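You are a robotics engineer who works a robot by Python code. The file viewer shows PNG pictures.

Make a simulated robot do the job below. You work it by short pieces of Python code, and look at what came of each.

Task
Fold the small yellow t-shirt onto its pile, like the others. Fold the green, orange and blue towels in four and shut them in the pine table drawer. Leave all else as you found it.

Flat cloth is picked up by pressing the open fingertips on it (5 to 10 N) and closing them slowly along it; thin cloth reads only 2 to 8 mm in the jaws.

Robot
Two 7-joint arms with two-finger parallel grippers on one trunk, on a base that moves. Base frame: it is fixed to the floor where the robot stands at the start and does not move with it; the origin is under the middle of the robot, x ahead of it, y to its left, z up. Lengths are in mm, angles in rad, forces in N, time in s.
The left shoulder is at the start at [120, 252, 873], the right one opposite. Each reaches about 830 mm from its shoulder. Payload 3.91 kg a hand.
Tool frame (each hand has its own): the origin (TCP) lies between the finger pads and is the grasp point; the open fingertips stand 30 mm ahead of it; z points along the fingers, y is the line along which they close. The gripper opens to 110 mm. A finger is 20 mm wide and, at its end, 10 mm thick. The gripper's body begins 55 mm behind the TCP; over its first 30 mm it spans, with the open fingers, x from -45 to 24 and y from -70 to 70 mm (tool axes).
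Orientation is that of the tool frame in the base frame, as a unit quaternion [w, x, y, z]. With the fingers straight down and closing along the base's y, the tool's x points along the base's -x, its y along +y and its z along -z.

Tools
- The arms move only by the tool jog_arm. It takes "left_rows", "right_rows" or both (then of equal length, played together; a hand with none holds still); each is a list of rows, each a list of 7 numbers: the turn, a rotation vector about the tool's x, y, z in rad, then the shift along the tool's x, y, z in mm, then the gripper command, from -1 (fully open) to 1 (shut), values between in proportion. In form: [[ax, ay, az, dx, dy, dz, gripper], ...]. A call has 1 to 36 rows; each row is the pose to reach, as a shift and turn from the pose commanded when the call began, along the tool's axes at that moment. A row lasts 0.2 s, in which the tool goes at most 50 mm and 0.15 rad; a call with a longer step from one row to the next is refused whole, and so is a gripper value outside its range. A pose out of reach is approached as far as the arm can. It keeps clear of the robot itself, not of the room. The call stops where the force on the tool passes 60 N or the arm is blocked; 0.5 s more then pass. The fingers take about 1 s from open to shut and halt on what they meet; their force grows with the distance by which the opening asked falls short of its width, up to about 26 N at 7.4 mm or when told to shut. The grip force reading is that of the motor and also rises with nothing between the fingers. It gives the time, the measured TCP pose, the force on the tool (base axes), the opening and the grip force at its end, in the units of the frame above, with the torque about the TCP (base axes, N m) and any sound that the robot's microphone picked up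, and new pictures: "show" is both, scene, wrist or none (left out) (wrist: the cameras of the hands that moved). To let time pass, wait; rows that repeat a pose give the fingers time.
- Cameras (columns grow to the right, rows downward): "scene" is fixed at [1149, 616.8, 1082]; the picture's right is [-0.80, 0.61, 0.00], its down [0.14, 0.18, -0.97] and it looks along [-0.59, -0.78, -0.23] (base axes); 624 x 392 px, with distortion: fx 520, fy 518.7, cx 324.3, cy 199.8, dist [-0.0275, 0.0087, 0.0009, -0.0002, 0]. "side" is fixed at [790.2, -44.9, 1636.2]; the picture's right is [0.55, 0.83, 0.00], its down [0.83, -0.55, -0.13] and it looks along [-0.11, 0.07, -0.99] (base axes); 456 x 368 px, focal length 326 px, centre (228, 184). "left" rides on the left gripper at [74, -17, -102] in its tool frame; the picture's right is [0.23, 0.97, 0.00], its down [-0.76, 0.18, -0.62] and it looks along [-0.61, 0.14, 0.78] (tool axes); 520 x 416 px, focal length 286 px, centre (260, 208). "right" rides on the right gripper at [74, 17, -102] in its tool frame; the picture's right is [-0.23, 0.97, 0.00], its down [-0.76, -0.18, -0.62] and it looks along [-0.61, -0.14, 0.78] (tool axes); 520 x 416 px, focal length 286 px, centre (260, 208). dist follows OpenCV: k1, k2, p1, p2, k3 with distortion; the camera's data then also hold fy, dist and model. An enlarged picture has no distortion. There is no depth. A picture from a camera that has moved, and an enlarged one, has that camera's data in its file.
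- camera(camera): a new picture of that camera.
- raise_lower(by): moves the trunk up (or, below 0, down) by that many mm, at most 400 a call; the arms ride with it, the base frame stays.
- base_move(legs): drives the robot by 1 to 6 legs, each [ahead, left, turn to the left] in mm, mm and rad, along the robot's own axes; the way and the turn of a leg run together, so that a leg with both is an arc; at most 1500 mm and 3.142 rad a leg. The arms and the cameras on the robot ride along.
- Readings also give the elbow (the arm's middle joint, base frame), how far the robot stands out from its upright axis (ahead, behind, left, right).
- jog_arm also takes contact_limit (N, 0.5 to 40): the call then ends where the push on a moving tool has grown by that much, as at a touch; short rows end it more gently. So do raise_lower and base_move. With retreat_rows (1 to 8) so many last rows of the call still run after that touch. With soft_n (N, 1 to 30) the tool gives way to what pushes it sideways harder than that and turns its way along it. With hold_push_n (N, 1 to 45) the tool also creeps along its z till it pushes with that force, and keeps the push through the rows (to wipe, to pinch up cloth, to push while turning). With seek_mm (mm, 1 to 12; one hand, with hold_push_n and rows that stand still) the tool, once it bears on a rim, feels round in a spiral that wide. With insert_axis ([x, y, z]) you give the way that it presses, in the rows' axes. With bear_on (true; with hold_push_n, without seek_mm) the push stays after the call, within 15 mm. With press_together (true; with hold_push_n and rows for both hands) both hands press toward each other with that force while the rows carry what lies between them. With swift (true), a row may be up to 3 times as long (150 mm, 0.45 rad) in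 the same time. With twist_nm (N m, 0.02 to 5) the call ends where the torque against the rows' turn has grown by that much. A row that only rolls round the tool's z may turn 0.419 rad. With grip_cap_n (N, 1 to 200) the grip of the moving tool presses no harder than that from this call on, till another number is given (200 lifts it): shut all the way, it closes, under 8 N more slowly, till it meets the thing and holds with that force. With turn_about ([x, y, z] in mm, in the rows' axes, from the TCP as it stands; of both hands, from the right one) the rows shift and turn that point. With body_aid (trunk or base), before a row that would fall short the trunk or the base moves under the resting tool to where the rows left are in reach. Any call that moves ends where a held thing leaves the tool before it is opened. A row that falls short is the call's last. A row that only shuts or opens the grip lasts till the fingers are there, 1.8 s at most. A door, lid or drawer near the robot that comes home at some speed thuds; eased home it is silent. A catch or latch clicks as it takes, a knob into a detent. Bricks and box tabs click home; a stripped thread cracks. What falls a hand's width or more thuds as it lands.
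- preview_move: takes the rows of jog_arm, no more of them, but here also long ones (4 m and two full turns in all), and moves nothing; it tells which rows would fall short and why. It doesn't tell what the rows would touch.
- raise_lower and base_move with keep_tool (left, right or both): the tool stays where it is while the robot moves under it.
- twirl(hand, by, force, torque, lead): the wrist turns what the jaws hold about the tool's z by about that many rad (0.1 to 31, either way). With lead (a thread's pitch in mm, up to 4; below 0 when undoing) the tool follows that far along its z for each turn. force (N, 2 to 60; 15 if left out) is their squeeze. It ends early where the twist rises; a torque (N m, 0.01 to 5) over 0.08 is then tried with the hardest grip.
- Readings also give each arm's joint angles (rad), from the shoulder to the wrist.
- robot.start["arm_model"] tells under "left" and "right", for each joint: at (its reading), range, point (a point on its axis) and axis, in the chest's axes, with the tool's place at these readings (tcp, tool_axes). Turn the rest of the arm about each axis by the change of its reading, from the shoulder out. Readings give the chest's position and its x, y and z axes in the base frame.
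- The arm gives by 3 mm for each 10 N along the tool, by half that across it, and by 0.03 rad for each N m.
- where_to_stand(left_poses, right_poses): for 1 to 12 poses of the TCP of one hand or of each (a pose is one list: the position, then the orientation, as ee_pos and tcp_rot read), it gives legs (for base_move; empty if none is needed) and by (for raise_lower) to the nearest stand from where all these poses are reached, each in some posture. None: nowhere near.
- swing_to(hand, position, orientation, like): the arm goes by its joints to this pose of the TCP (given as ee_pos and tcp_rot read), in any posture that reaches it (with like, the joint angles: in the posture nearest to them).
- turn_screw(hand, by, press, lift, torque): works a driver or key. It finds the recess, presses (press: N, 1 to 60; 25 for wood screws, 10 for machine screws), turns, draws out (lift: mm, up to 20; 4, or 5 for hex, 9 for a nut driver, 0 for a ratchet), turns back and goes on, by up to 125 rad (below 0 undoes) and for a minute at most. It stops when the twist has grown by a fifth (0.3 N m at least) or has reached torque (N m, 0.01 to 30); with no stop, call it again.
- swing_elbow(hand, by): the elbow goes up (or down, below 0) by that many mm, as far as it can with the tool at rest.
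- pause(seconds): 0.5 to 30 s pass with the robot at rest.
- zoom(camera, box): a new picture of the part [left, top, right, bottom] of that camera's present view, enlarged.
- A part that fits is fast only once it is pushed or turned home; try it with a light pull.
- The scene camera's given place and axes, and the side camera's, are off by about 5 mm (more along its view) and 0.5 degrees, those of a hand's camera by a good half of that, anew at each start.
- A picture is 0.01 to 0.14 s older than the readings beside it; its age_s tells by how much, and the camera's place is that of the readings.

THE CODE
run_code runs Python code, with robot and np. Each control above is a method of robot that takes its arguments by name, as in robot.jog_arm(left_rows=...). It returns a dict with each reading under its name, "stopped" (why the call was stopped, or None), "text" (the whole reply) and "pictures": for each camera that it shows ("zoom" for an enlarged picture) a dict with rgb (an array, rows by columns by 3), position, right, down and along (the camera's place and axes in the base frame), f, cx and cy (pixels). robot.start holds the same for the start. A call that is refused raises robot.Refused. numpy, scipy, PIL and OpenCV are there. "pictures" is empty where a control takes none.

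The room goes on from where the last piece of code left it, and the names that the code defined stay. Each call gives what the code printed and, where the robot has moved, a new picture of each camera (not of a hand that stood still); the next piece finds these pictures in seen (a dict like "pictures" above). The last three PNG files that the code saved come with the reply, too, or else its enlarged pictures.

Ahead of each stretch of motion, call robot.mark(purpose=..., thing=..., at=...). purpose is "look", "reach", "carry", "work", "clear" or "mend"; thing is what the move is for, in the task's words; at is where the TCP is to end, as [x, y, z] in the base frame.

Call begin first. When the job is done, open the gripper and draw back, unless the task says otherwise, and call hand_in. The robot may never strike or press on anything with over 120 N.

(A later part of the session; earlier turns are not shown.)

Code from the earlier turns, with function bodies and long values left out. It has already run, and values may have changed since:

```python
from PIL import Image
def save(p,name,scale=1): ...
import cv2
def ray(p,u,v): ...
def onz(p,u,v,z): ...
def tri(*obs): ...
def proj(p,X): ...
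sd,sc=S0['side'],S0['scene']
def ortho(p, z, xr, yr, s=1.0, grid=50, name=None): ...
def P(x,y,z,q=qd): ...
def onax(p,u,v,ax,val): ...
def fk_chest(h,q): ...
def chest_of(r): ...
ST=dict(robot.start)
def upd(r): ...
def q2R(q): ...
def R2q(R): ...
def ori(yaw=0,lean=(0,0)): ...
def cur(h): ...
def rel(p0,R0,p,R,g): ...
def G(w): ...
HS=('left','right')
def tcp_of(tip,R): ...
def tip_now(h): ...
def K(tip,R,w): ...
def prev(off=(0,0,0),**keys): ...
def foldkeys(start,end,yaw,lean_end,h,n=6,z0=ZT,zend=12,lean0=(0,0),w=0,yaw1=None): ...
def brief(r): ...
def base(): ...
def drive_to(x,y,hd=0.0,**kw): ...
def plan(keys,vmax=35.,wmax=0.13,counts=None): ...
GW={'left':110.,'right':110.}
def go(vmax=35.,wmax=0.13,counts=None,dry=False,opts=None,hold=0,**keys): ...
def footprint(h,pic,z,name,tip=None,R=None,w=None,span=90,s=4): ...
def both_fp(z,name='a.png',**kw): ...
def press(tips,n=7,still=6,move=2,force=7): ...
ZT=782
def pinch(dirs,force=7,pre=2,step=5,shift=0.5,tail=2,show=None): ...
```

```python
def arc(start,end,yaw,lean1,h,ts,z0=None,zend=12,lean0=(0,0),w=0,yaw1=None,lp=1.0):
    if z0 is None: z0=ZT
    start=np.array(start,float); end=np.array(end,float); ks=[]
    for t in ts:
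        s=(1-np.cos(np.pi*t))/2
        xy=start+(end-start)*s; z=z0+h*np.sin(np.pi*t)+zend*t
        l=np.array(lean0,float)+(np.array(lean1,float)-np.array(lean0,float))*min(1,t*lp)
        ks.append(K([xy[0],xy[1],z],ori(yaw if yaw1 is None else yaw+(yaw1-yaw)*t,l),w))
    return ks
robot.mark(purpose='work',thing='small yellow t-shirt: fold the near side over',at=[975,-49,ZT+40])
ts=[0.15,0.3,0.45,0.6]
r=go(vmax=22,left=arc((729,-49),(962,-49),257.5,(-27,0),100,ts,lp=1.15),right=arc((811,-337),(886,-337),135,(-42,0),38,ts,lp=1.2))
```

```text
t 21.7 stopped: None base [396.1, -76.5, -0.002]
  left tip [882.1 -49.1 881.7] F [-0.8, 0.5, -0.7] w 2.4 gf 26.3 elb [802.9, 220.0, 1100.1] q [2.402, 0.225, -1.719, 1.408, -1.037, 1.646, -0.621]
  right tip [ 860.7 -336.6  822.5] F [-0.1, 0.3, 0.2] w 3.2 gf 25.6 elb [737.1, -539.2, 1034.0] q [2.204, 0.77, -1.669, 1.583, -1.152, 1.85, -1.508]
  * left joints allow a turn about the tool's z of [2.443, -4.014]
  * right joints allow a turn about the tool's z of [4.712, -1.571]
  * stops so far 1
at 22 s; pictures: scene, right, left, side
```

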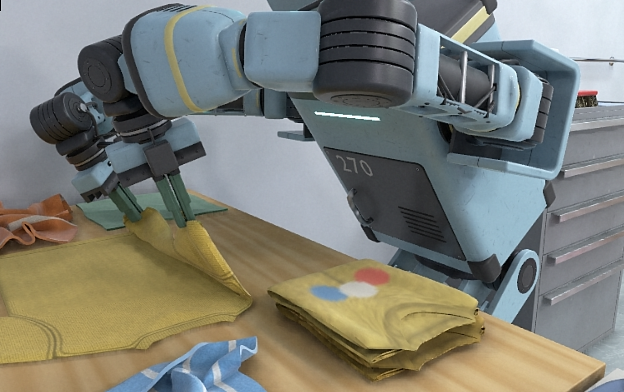

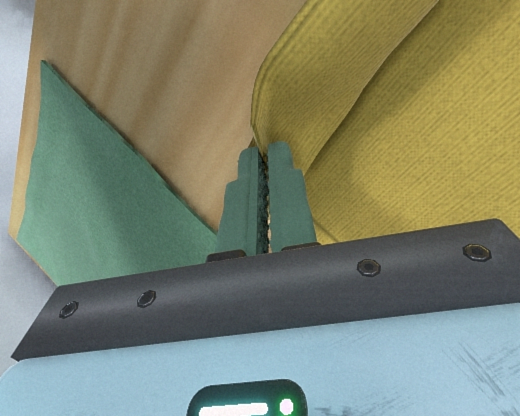

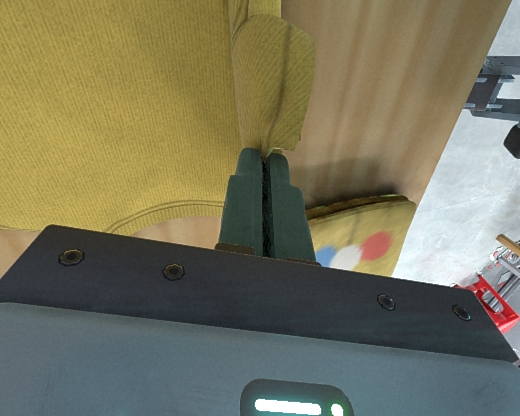

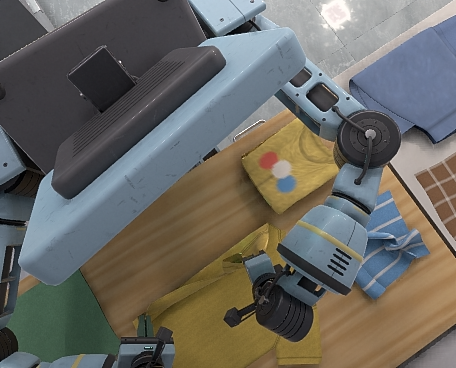

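```python
z=robot.zoom(camera='scene',box=[90,170,290,340])['pictures']['zoom']; save(z,'a.png',1.6)
z=robot.zoom(camera='side',box=[115,215,295,368])['pictures']['zoom']; ortho(z,ZT,(740,1040),(-420,120),2.4,name='b.png')
```

```text
at 22 s; pictures: a.png, b.png
```

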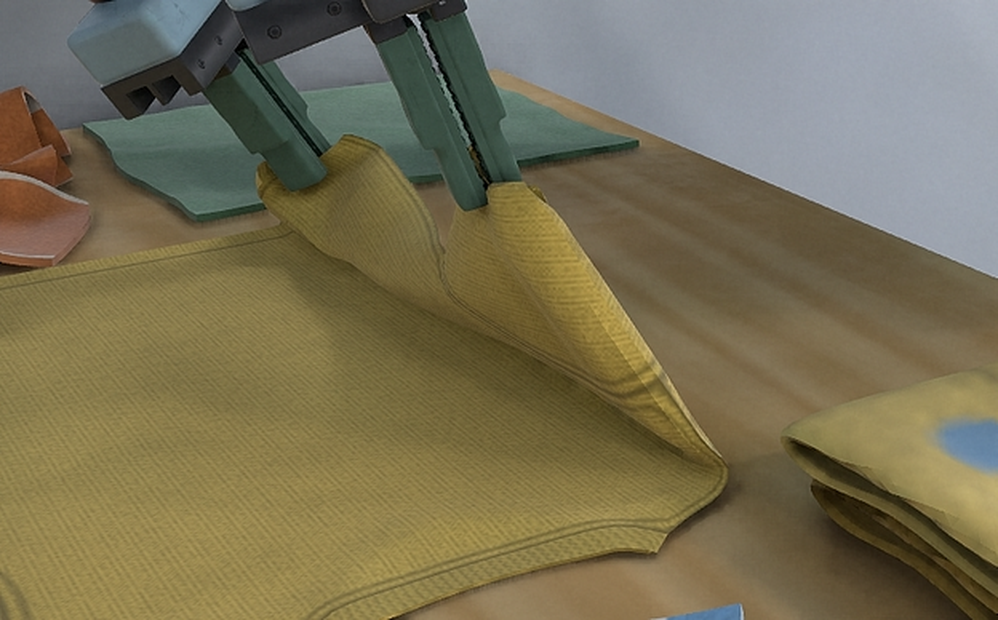

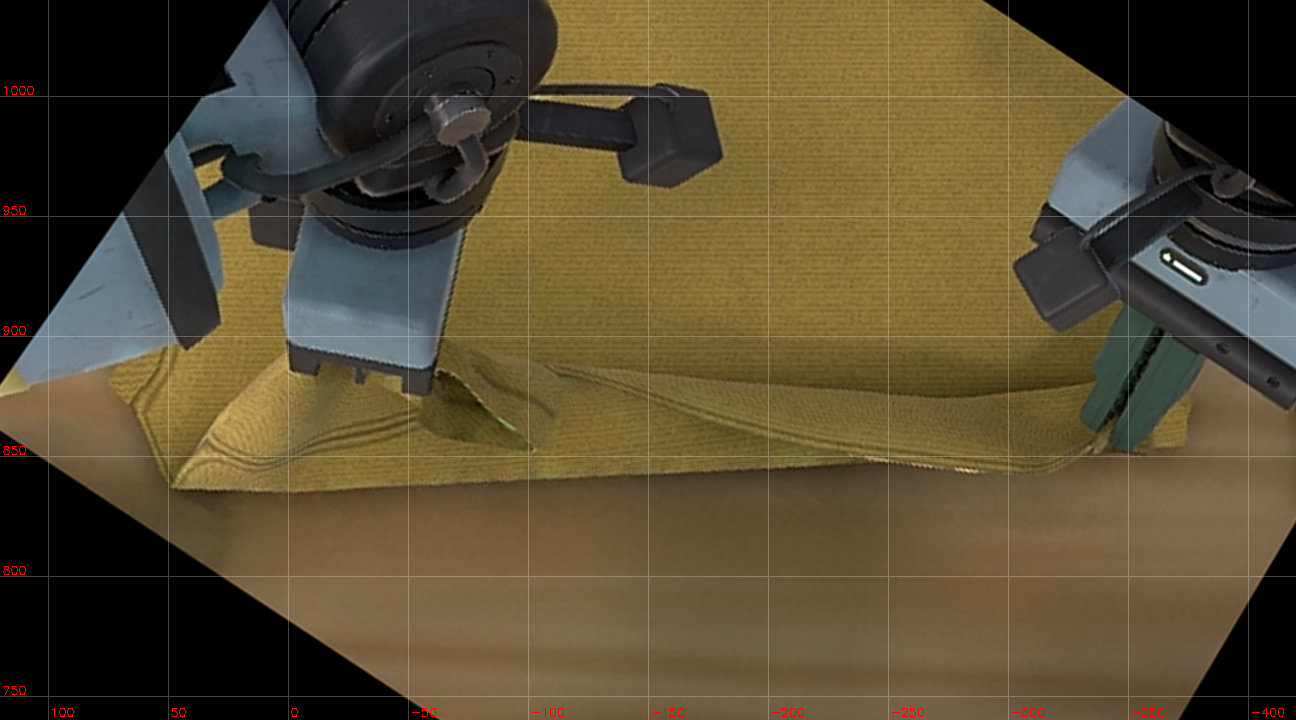

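```python
r=go(vmax=20,left=[K([925,-49,ZT+80],ori(257.5,(-23,0)),0),K([955,-49,ZT+45],ori(257.5,(-27,0)),0),K([964,-49,ZT+14],ori(257.5,(-27,0)),0)],
 right=[K([880,-338,ZT+36],ori(135,(-38,0)),0),K([890,-339,ZT+26],ori(135,(-42,0)),0),K([895,-340,ZT+17],ori(135,(-42,0)),0)])
def look(xr=(760,1240),yr=(-430,130),s=2.0,sbox=(60,170,330,370),z=None):
    zz=robot.zoom(camera='scene',box=list(sbox))['pictures']['zoom']; save(zz,'a.png',1.8)
    uv=proj(sd,[[x,y,ZT] for x in xr for y in yr]); box=[max(0,uv[:,0].min()),max(0,uv[:,1].min()),min(456,uv[:,0].max()),min(368,uv[:,1].max())]
    zs=robot.zoom(camera='side',box=[int(v) for v in box])['pictures']['zoom']; ortho(zs,ZT+3 if z is None else z,xr,yr,s,name='b.png')
    return zz,zs
_=look((780,1080))
```

```text
t 24.4 stopped: None base [396.1, -76.5, -0.002]
  left tip [964.5 -49.4 797. ] F [-0.7, 0.4, -0.2] w 2.4 gf 25.9 elb [809.9, 125.0, 1025.1] q [2.183, -0.063, -1.794, 0.642, -1.077, 1.805, -1.077]
  right tip [ 894.5 -339.7  798.6] F [0.2, 0.7, 0.8] w 3.2 gf 26.1 elb [777.8, -475.0, 1048.1] q [2.281, 0.532, -2.011, 1.169, -0.934, 1.888, -1.78]
  * left joints allow a turn about the tool's z of [1.92, -4.189]
  * right joints allow a turn about the tool's z of [4.887, -1.222]
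  * stops so far 1
at 25 s; pictures: scene, right, left, side, a.png, b.png
```

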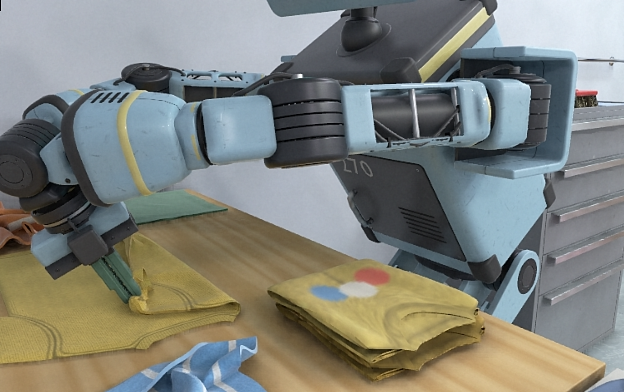

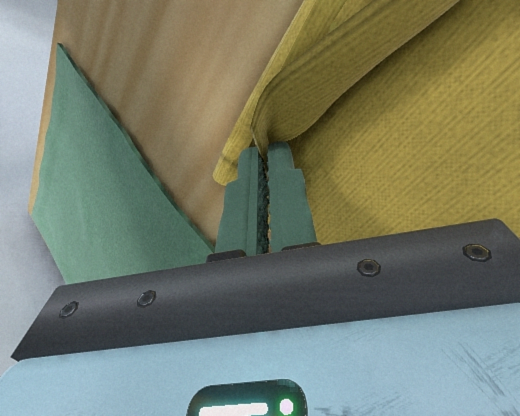

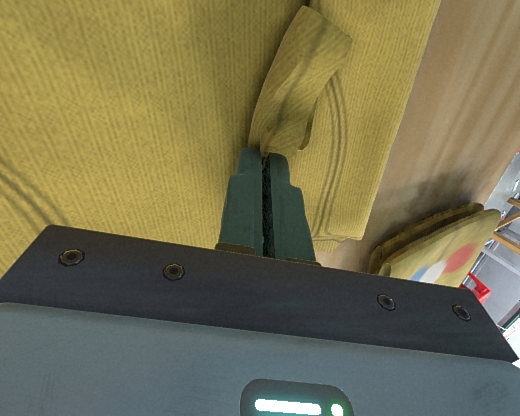

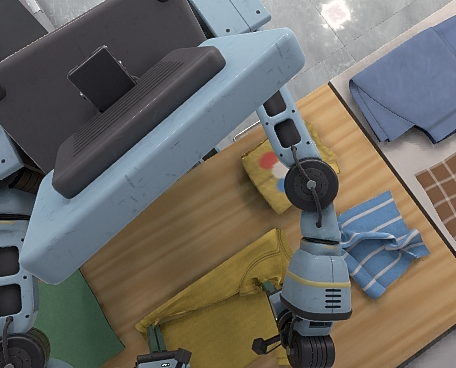

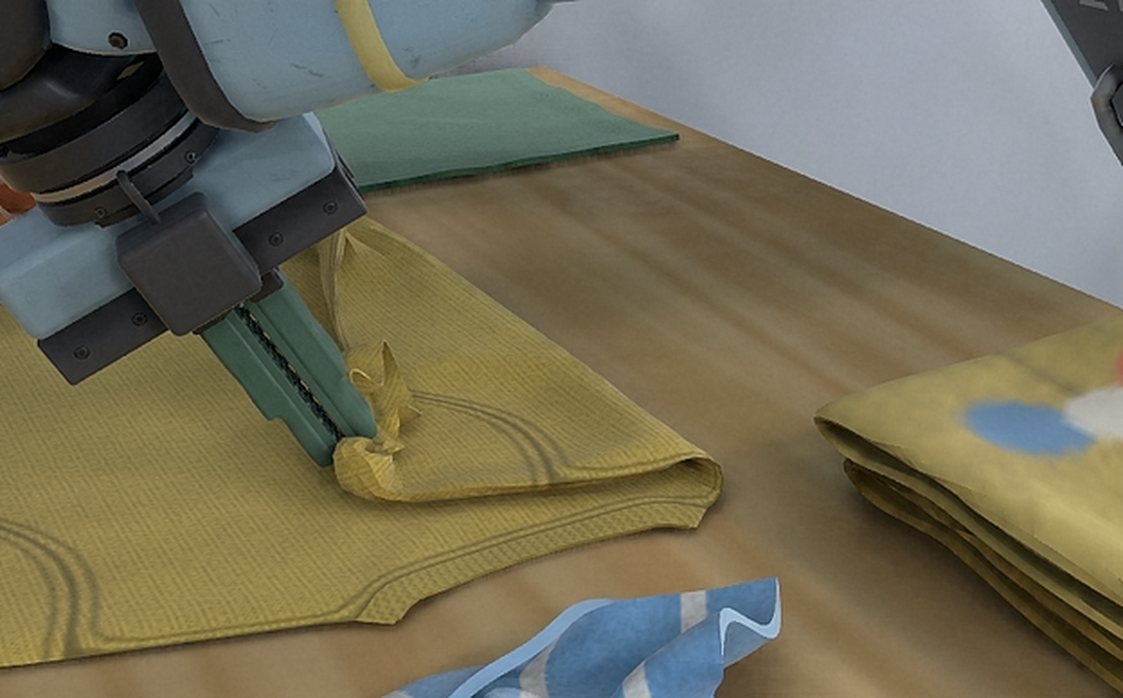

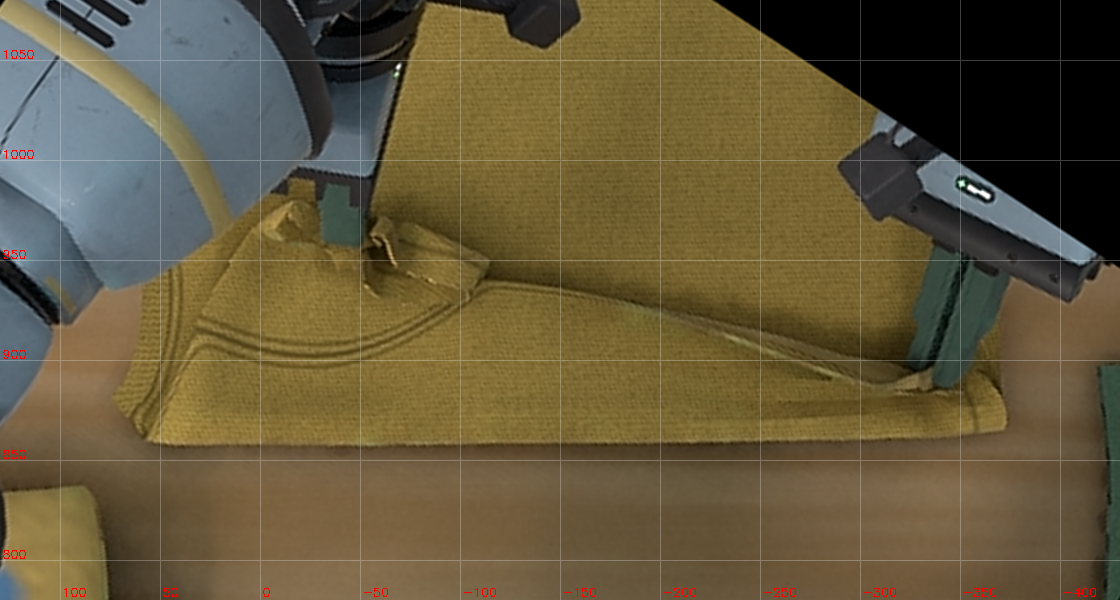

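```python
robot.mark(purpose='clear',thing='small yellow t-shirt: near side',at=[1010,-49,ZT+110])
r=go(counts=[3,4,3,3],left=[K([950,-49,ZT+17],ori(257.5,(-27,0)),0),K([966,-51,ZT+19],ori(257.5,(-25,0)),28),K([1000,-51,ZT+30],ori(257.5,(-15,0)),36),K([1015,-49,ZT+90],ori(257.5,(-5,0)),40)],
 right=[K([886,-340,ZT+19],ori(135,(-42,0)),0),K([899,-340,ZT+22],ori(135,(-42,0)),26),K([932,-345,ZT+34],ori(135,(-30,0)),34),K([975,-345,ZT+90],ori(135,(-10,0)),40)])
_=look((780,1080))
```

```text
t 27.6 stopped: None base [396.0, -76.5, -0.002]
  left tip [1014.8  -49.6  871.6] F [-0.1, 0.3, -0.2] w 38.8 gf 0.0 elb [808.0, 159.9, 1090.9] q [2.375, 0.042, -1.784, 0.906, -1.218, 1.604, -0.948]
  right tip [ 975.8 -346.   871.9] F [0.1, 0.0, -0.3] w 38.2 gf 0.0 elb [750.9, -504.0, 1108.9] q [2.492, 0.637, -1.937, 1.335, -1.173, 1.62, -1.73]
  * left joints allow a turn about the tool's z of [2.094, -4.189]
  * right joints allow a turn about the tool's z of [4.887, -1.222]
  * stops so far 1
at 28 s; pictures: scene, right, left, side, a.png, b.png
```

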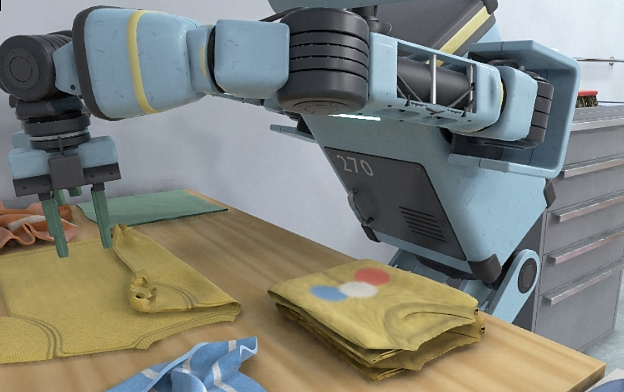

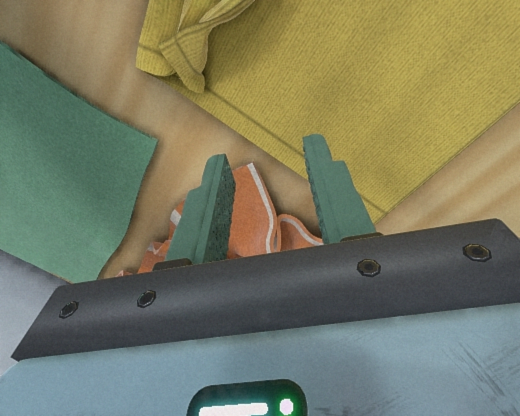

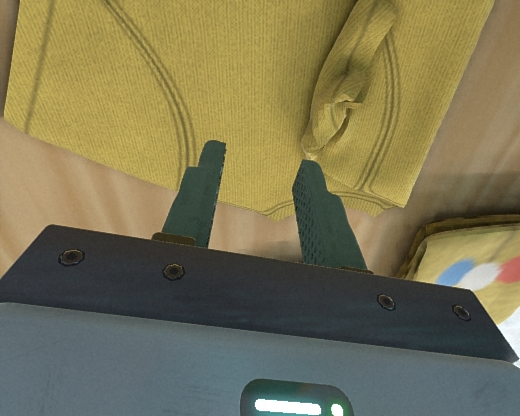

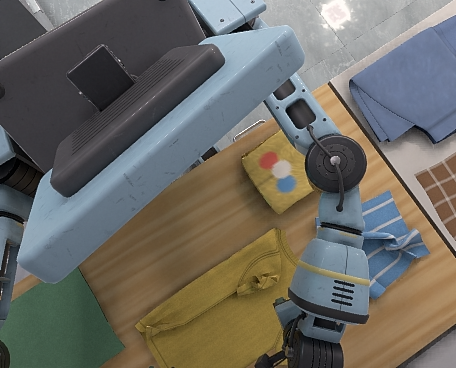

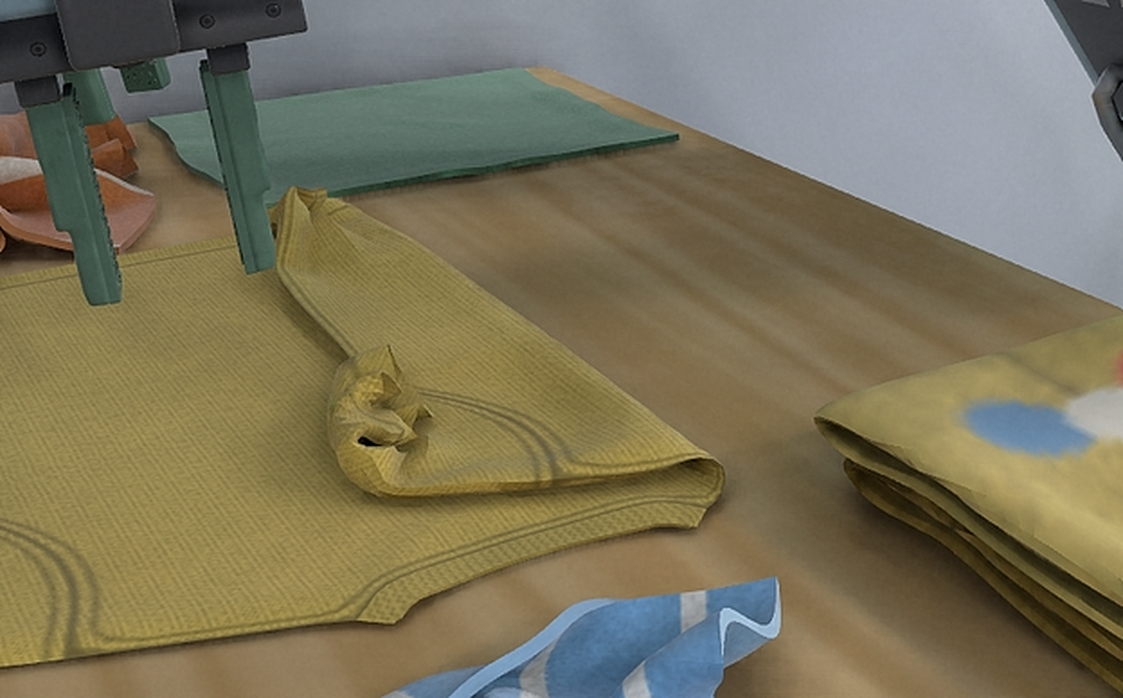

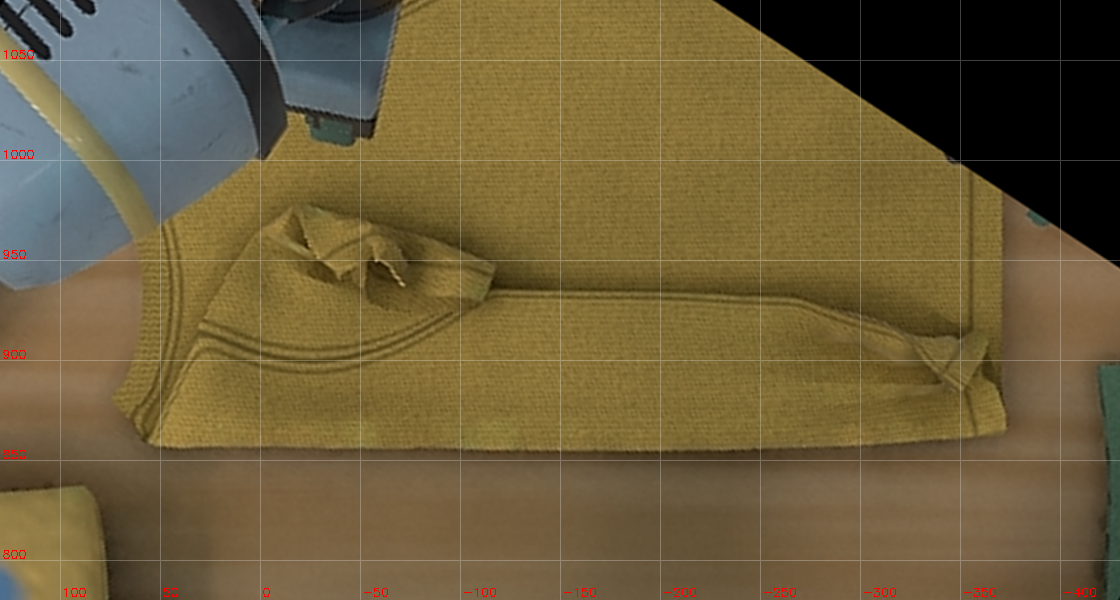

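```python
zl=robot.zoom(camera='left',box=[270,0,440,170])['pictures']['zoom']; save(zl,'a.png',1.8)
zr=robot.zoom(camera='right',box=[115,0,275,128])['pictures']['zoom']; save(zr,'b.png',1.8)
zc=robot.zoom(camera='scene',box=[95,215,200,320])['pictures']['zoom']; save(zc,'c.png',2)
```

```text
at 28 s; pictures: a.png, b.png, c.png
```

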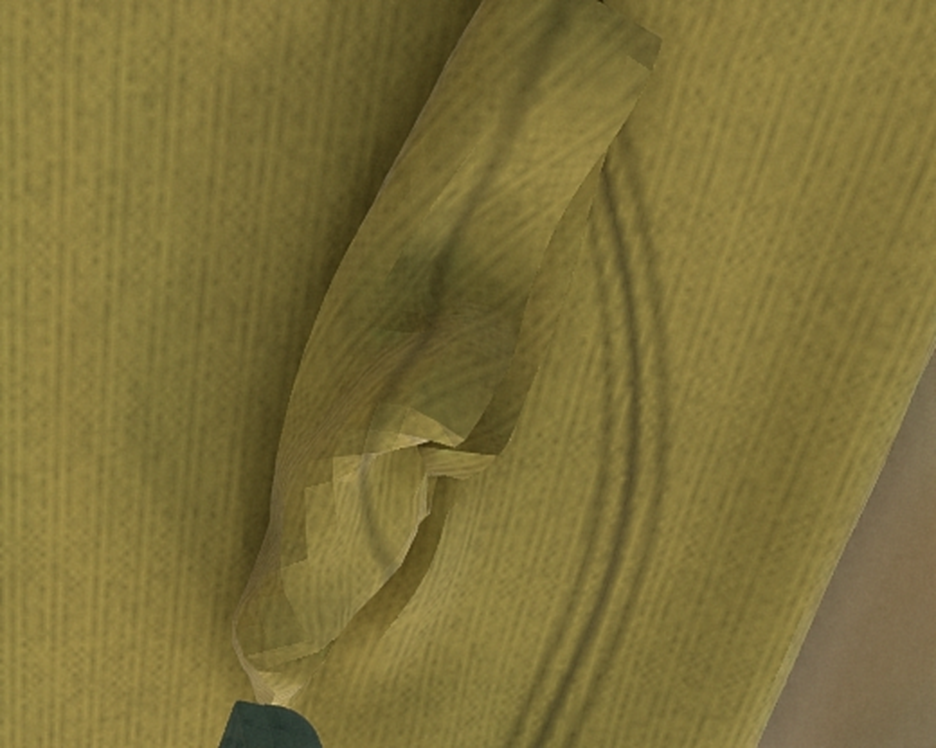

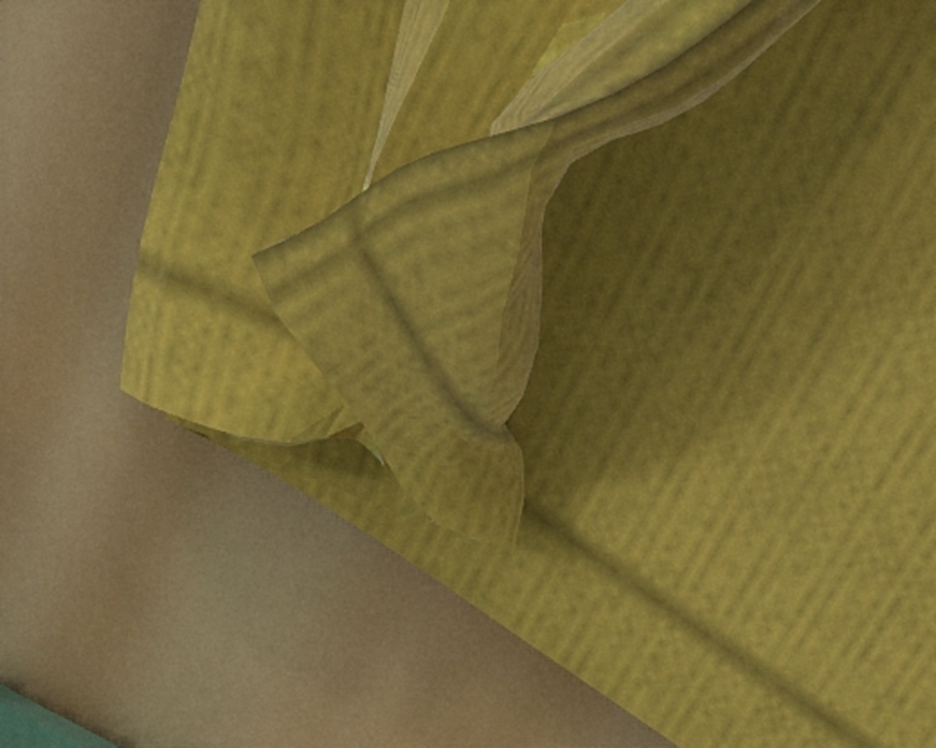

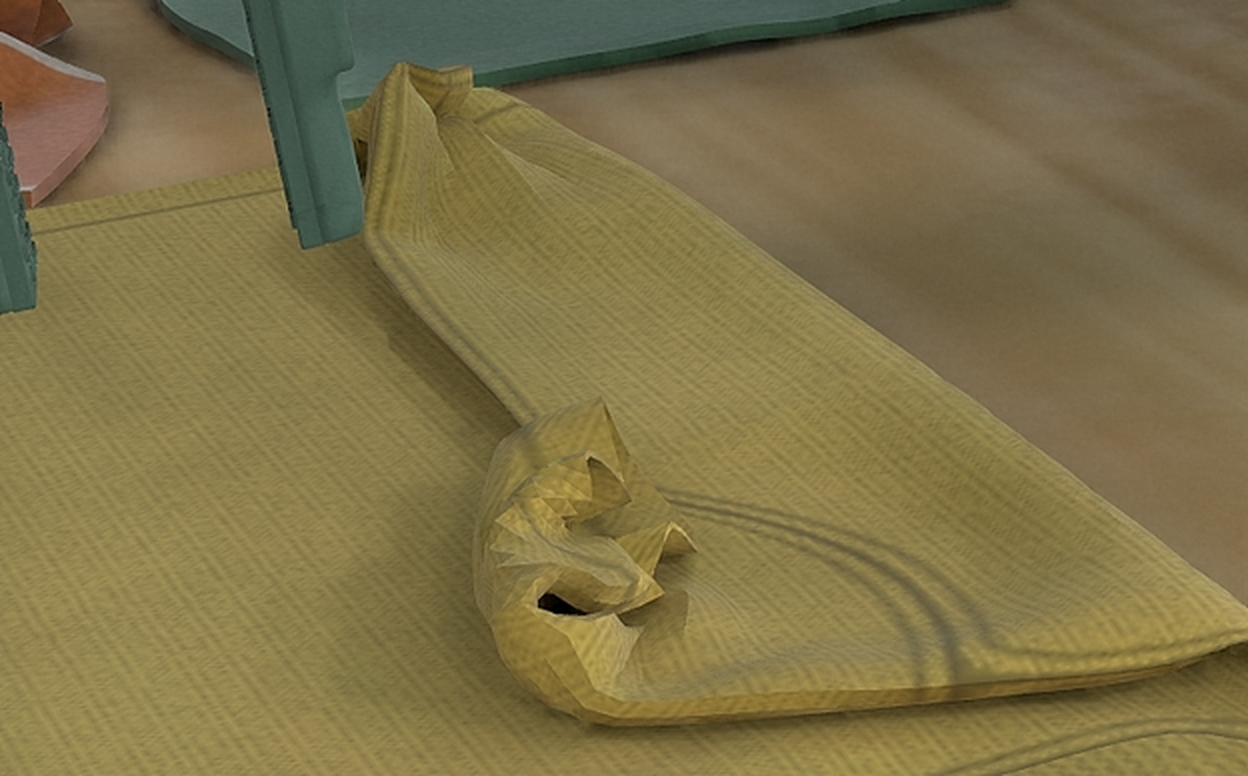

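```python
robot.mark(purpose='work',thing='small yellow t-shirt: smooth the cuff and hem corner',at=[1035,-60,ZT+40])
oL=ori(257.5); oR=ori(135)
r=go(counts=[4,3,3,5,3],left=[K([912,-54,ZT+60],oL,4),K([903,-54,ZT+13],oL,0),K([945,-55,ZT+10],oL,0),K([1030,-60,ZT+8],oL,0),K([1045,-58,ZT+70],oL,20)],
 right=[K([872,-340,ZT+60],oR,4),K([864,-340,ZT+17],oR,0),K([895,-350,ZT+14],oR,0),K([945,-366,ZT+8],oR,0),K([975,-360,ZT+70],oR,20)])
_=look((780,1080))
```

```text
t 31.6 stopped: None base [396.0, -76.5, -0.002]
  left tip [1044.8  -58.3  851.8] F [0.0, 0.3, 0.0] w 19.7 gf 0.0 elb [808.2, 138.8, 1078.0] q [2.349, -0.019, -1.82, 0.792, -1.262, 1.524, -1.004]
  right tip [ 974.9 -359.8  852.2] F [0.0, -0.3, 0.1] w 19.7 gf 0.1 elb [726.0, -539.0, 1103.1] q [2.515, 0.766, -1.951, 1.548, -1.314, 1.445, -1.639]
  * left joints allow a turn about the tool's z of [1.92, -4.189]
  * right joints allow a turn about the tool's z of [4.712, -1.396]
  * stops so far 1
at 32 s; pictures: scene, right, left, side, a.png, b.png
```

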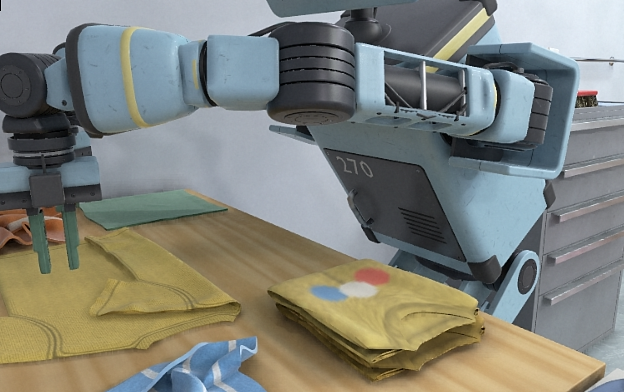

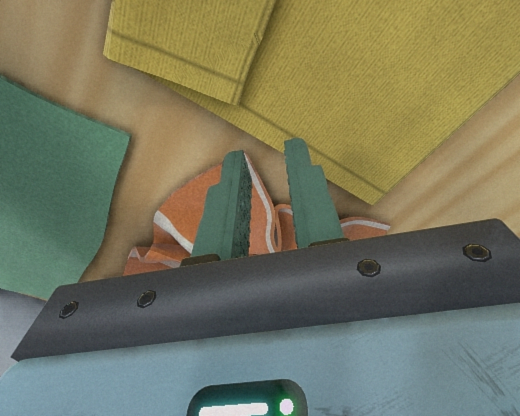

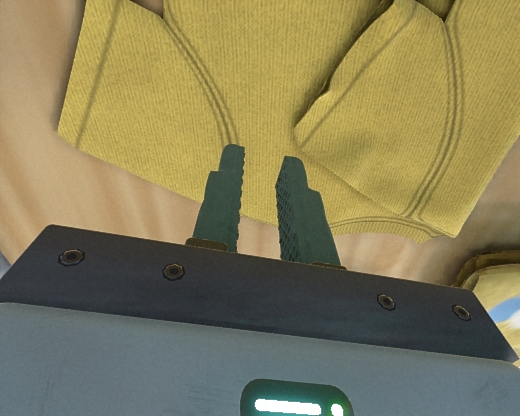

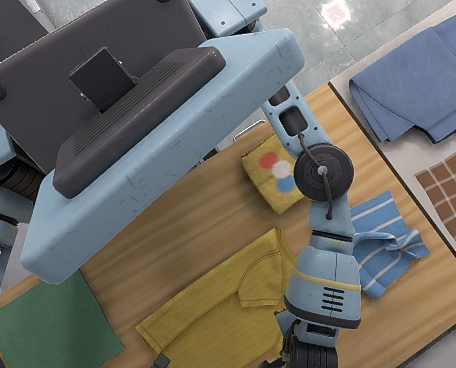

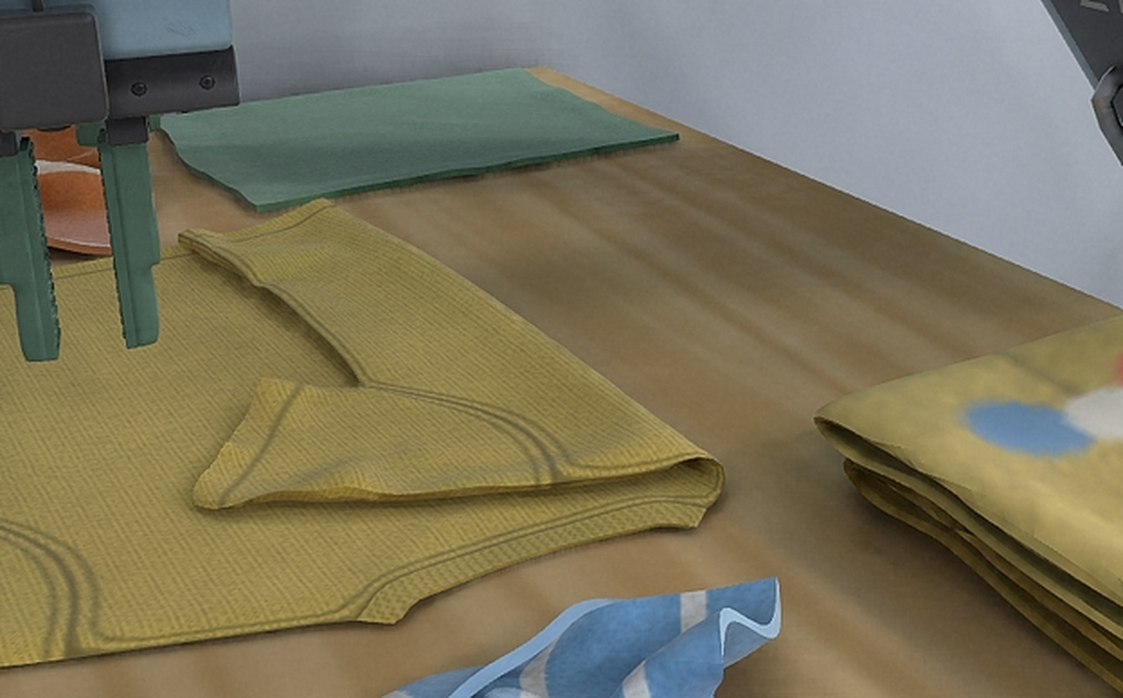

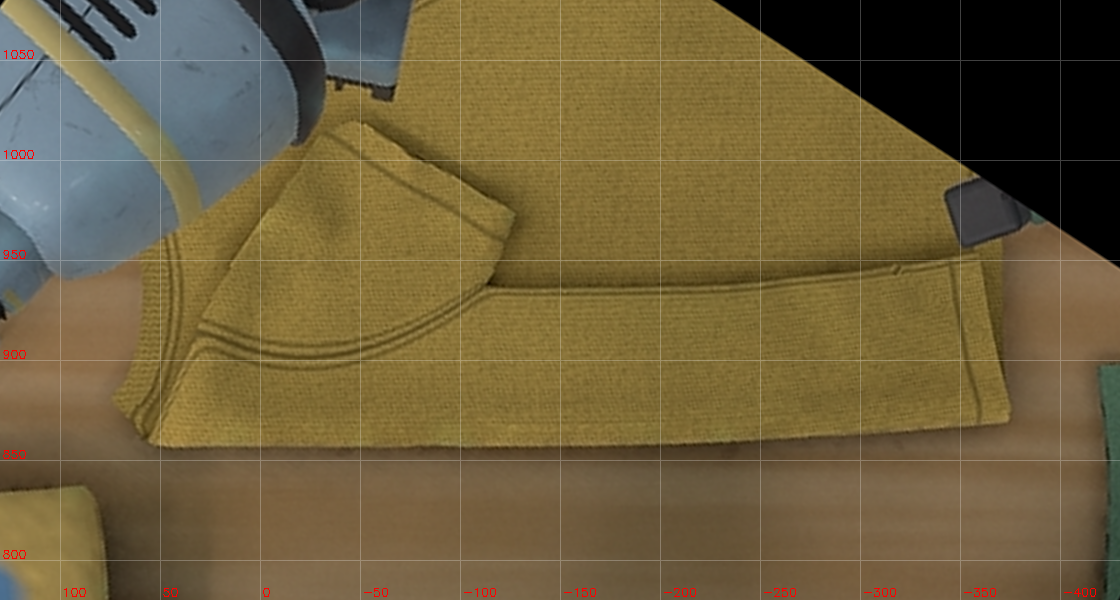

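```python
print('far sleeve',onz(seen['left'],58,132,ZT+2),'far hem',onz(seen['right'],374,204,ZT+2))
b=base()
print(prev((515-b[0],-100-b[1],0),left=[K([1161,-44,ZT+40],ori(282.5),36),K([1161,-44,ZT],ori(282.5),36),K([1040,-48,ZT+100],ori(282.5,(15,0)),0),K([941,-48,ZT+14],ori(282.5,(30,0)),0),K([850,-55,ZT+10],ori(282.5),0)],
 right=[K([1078,-350,ZT+40],ori(45),36),K([1078,-350,ZT],ori(45),36),K([1040,-337,ZT+40],ori(45,(15,0)),0),K([1021,-337,ZT+15],ori(45,(35,0)),0),K([950,-360,ZT+10],ori(45),0)]))
robot.mark(purpose='reach',thing='small yellow t-shirt: far sleeve and hem corner',at=[1163,-80,882])
r=drive_to(516,-98)
```

```text
far sleeve [1193.0358485   -44.68687982  784.        ] far hem [1101.41813276 -374.30293582  784.        ]
every row is in reach
t 33.3 stopped: None base [517.4, -100.3, -0.004]
  left tip [1165.8  -77.6  852.2] F [-0.1, 0.1, 0.0] w 19.7 gf 0.0 elb [928.0, 119.1, 1078.2] q [2.349, -0.019, -1.82, 0.791, -1.262, 1.524, -1.005]
  right tip [1094.9 -380.1  852.3] F [0.0, 0.1, 0.1] w 19.7 gf 0.0 elb [846.9, -561.0, 1104.0] q [2.519, 0.768, -1.953, 1.557, -1.319, 1.442, -1.632]
  * stops so far 1
at 33 s; pictures: scene, right, left, side
```

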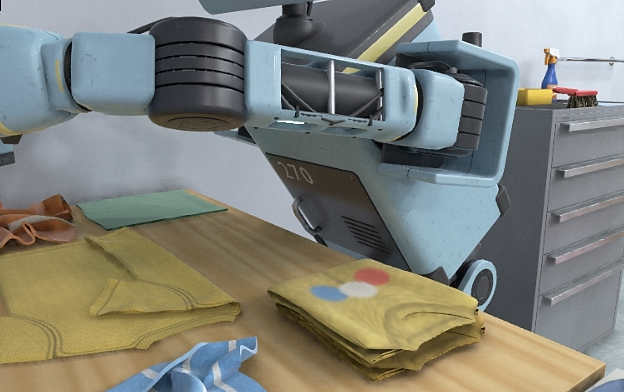

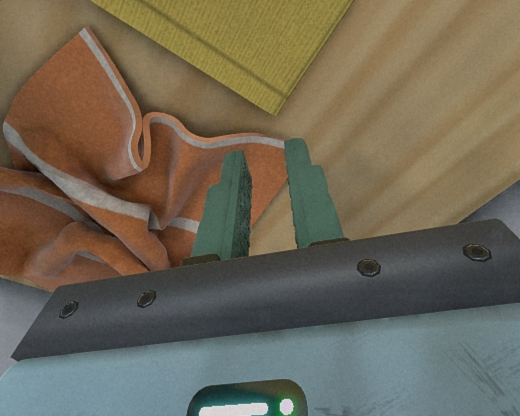

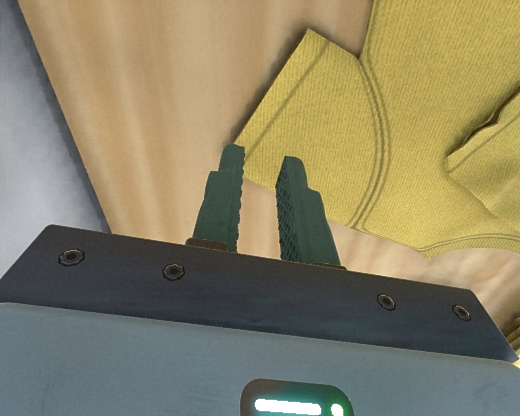

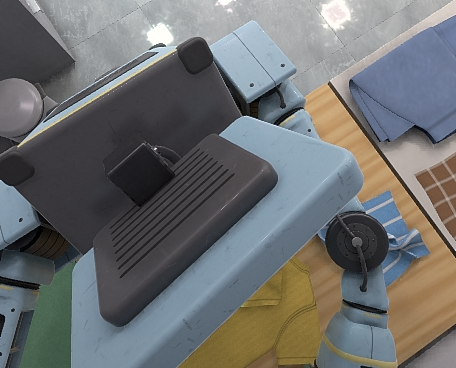

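```python
Ro4=seen['right']
print('far hem',onz(seen['right'],276,116,ZT+2))
Image.fromarray(np.hstack([footprint('left',seen['left'],ZT+2,None,tip=[1163,-48,ZT],R=ori(282.5),w=34),footprint('right',seen['right'],ZT+2,None,tip=[1080,-353,ZT],R=ori(45),w=34)])).save('a.png')
ortho(Ro4,ZT+10,(880,1240),(-720,-330),2.4,name='b.png');
```

```text
far hem [1104.05764853 -374.88818042  784.        ]
at 33 s; pictures: a.png, b.png
```

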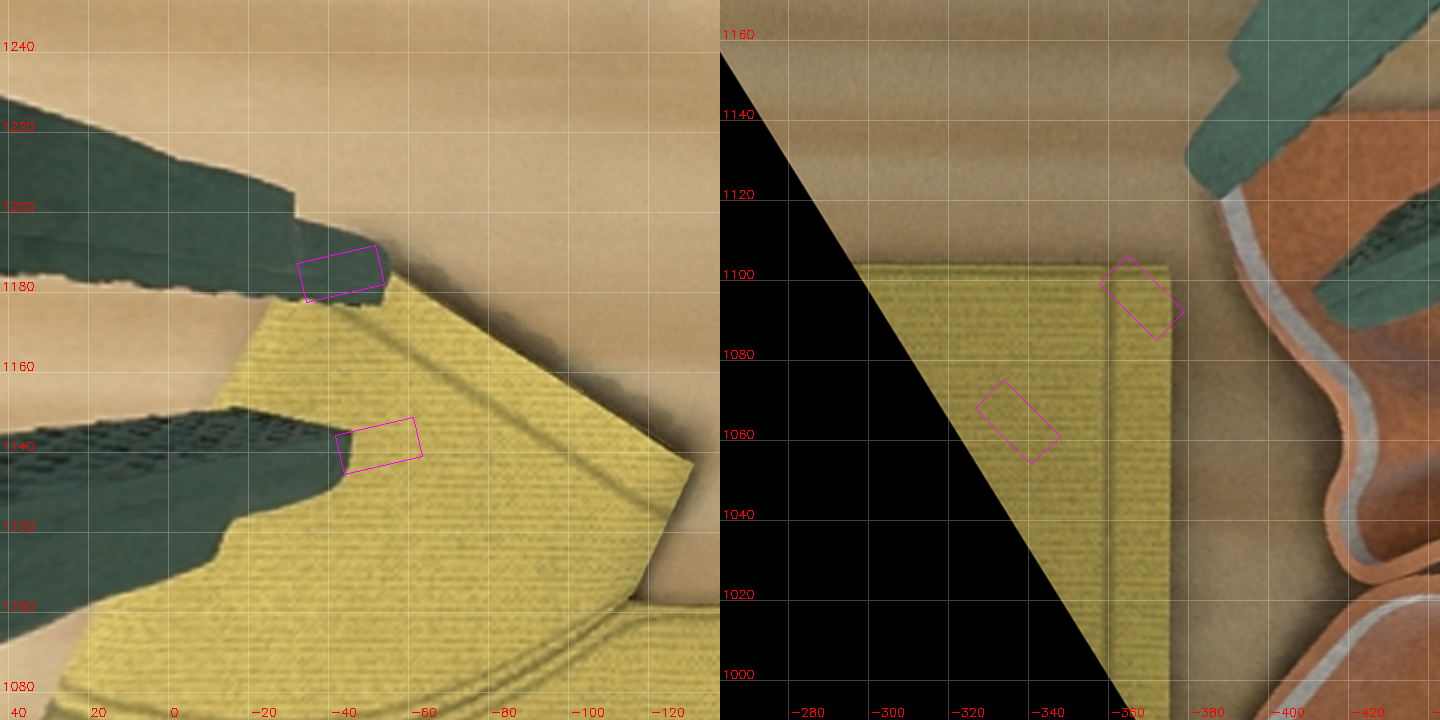

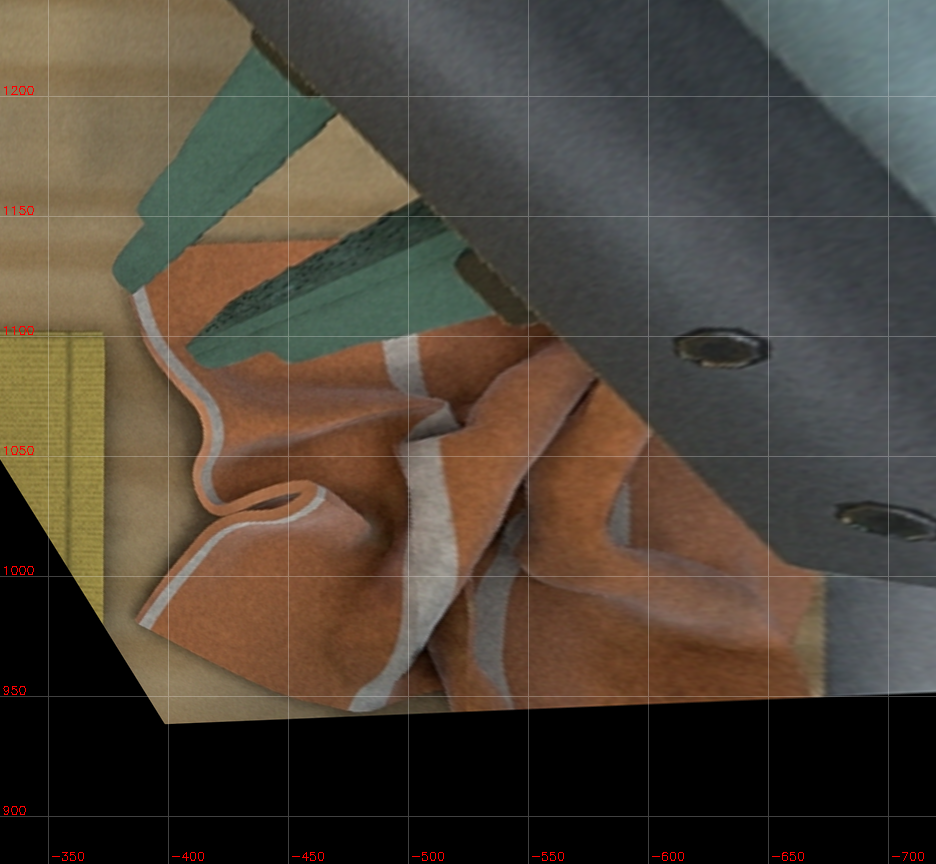

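```python
robot.mark(purpose='reach',thing='small yellow t-shirt: far sleeve and hem corner',at=[1163,-47,ZT+30])
r=go(left=[K([1163,-47,ZT+25],ori(282.5),35),K([1163,-47,ZT+3],ori(282.5),35)],right=[K([1081,-353,ZT+25],ori(45),35),K([1081,-353,ZT+3],ori(45),35)],wmax=0.145)
if r and not r['stopped']:
    robot.mark(purpose='work',thing='small yellow t-shirt: pinch the far side',at=[1148,-50,ZT+30])
    r=pinch({'left':(-0.976,-0.217),'right':(-1,1)},pre=4)
```

```text
t 36.2 stopped: None base [517.8, -100.4, -0.004]
  left tip [1163.3  -47.1  785.1] F [0.4, -0.1, 0.2] w 35.4 gf 0.0 elb [934.0, 154.0, 1051.9] q [2.276, 0.087, -1.881, 0.937, -1.3, 1.391, -0.545]
  right tip [1081.6 -353.2  784.4] F [0.1, -0.1, 0.3] w 34.0 gf 0.0 elb [861.0, -546.0, 1097.1] q [2.494, 0.707, -2.11, 1.634, -1.335, 1.246, 0.035]
  * left joints allow a turn about the tool's z of [2.443, -3.665]
  * right joints allow a turn about the tool's z of [2.967, -2.967]
  * stops so far 1
t 39.2 stopped: None base [517.8, -100.4, -0.004]
  left tip [1149.3  -50.7  783. ] F [1.8, -0.9, 7.3] w 2.2 gf 26.5 elb [933.0, 166.0, 1055.0] q [2.286, 0.12, -1.885, 1.044, -1.316, 1.365, -0.469]
  right tip [1071.2 -342.8  783.3] F [1.6, -1.3, 6.8] w 2.0 gf 26.1 elb [861.0, -546.0, 1097.1] q [2.496, 0.707, -2.105, 1.679, -1.349, 1.239, 0.08]
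  * left_mean force [1.94, 0.31, 6.62]
  * right_mean force [1.55, -1.52, 7.32]
  * left joints allow a turn about the tool's z of [2.443, -3.665]
  * right joints allow a turn about the tool's z of [2.967, -2.967]
  * stops so far 1
at 39 s; pictures: scene, right, left, side
```

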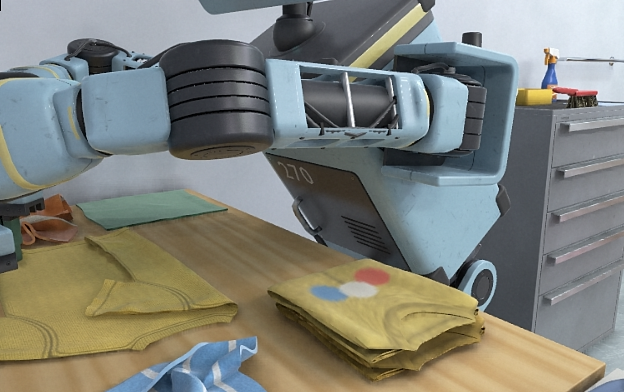

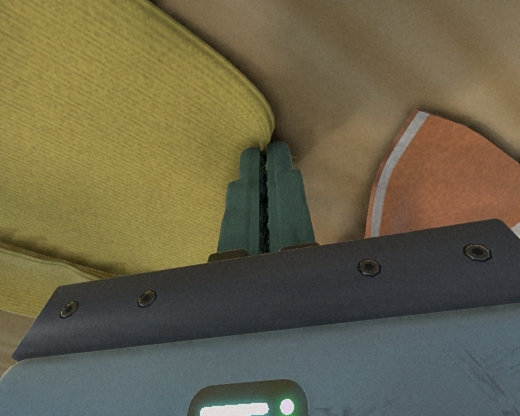

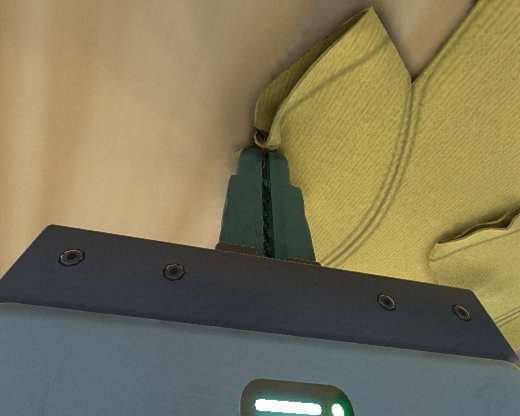

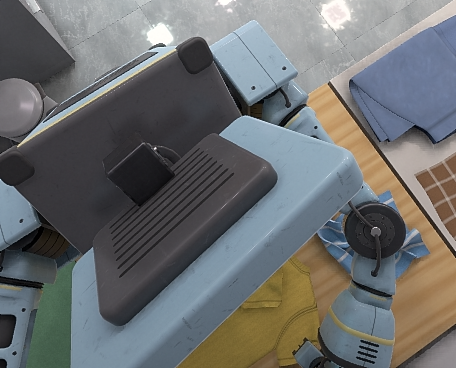

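```python
robot.mark(purpose='work',thing='small yellow t-shirt: fold the far side over',at=[925,-50,ZT+45])
ts=[0.15,0.3,0.45,0.6,0.75,0.88,1.0]
r=go(vmax=22,left=arc((1149,-51),(937,-50),282.5,(30,0),98,ts,zend=20,lp=1.15),right=arc((1071,-343),(1015,-343),45,(38,0),33,ts,zend=17,lp=1.2))
zz=robot.zoom(camera='scene',box=[0,190,260,380])['pictures']['zoom']; save(zz,'a.png',1.8)
```

```text
t 43.3 stopped: None base [517.8, -100.4, -0.004]
  left tip [936.  -50.8 799.1] F [0.3, 0.5, 0.5] w 2.1 gf 26.2 elb [909.1, 204.1, 1144.1] q [2.576, 0.23, -2.037, 2.334, -1.998, 1.304, 0.834]
  right tip [1014.4 -342.8  795. ] F [-0.3, -0.5, -1.0] w 2.0 gf 25.9 elb [788.0, -623.0, 1061.9] q [2.436, 1.038, -2.094, 2.414, -2.398, 1.206, 0.81]
  * left joints allow a turn about the tool's z of [4.014, -2.618]
  * right joints allow a turn about the tool's z of [2.443, -4.014]
  * stops so far 1
at 43 s; pictures: scene, right, left, side, a.png
```

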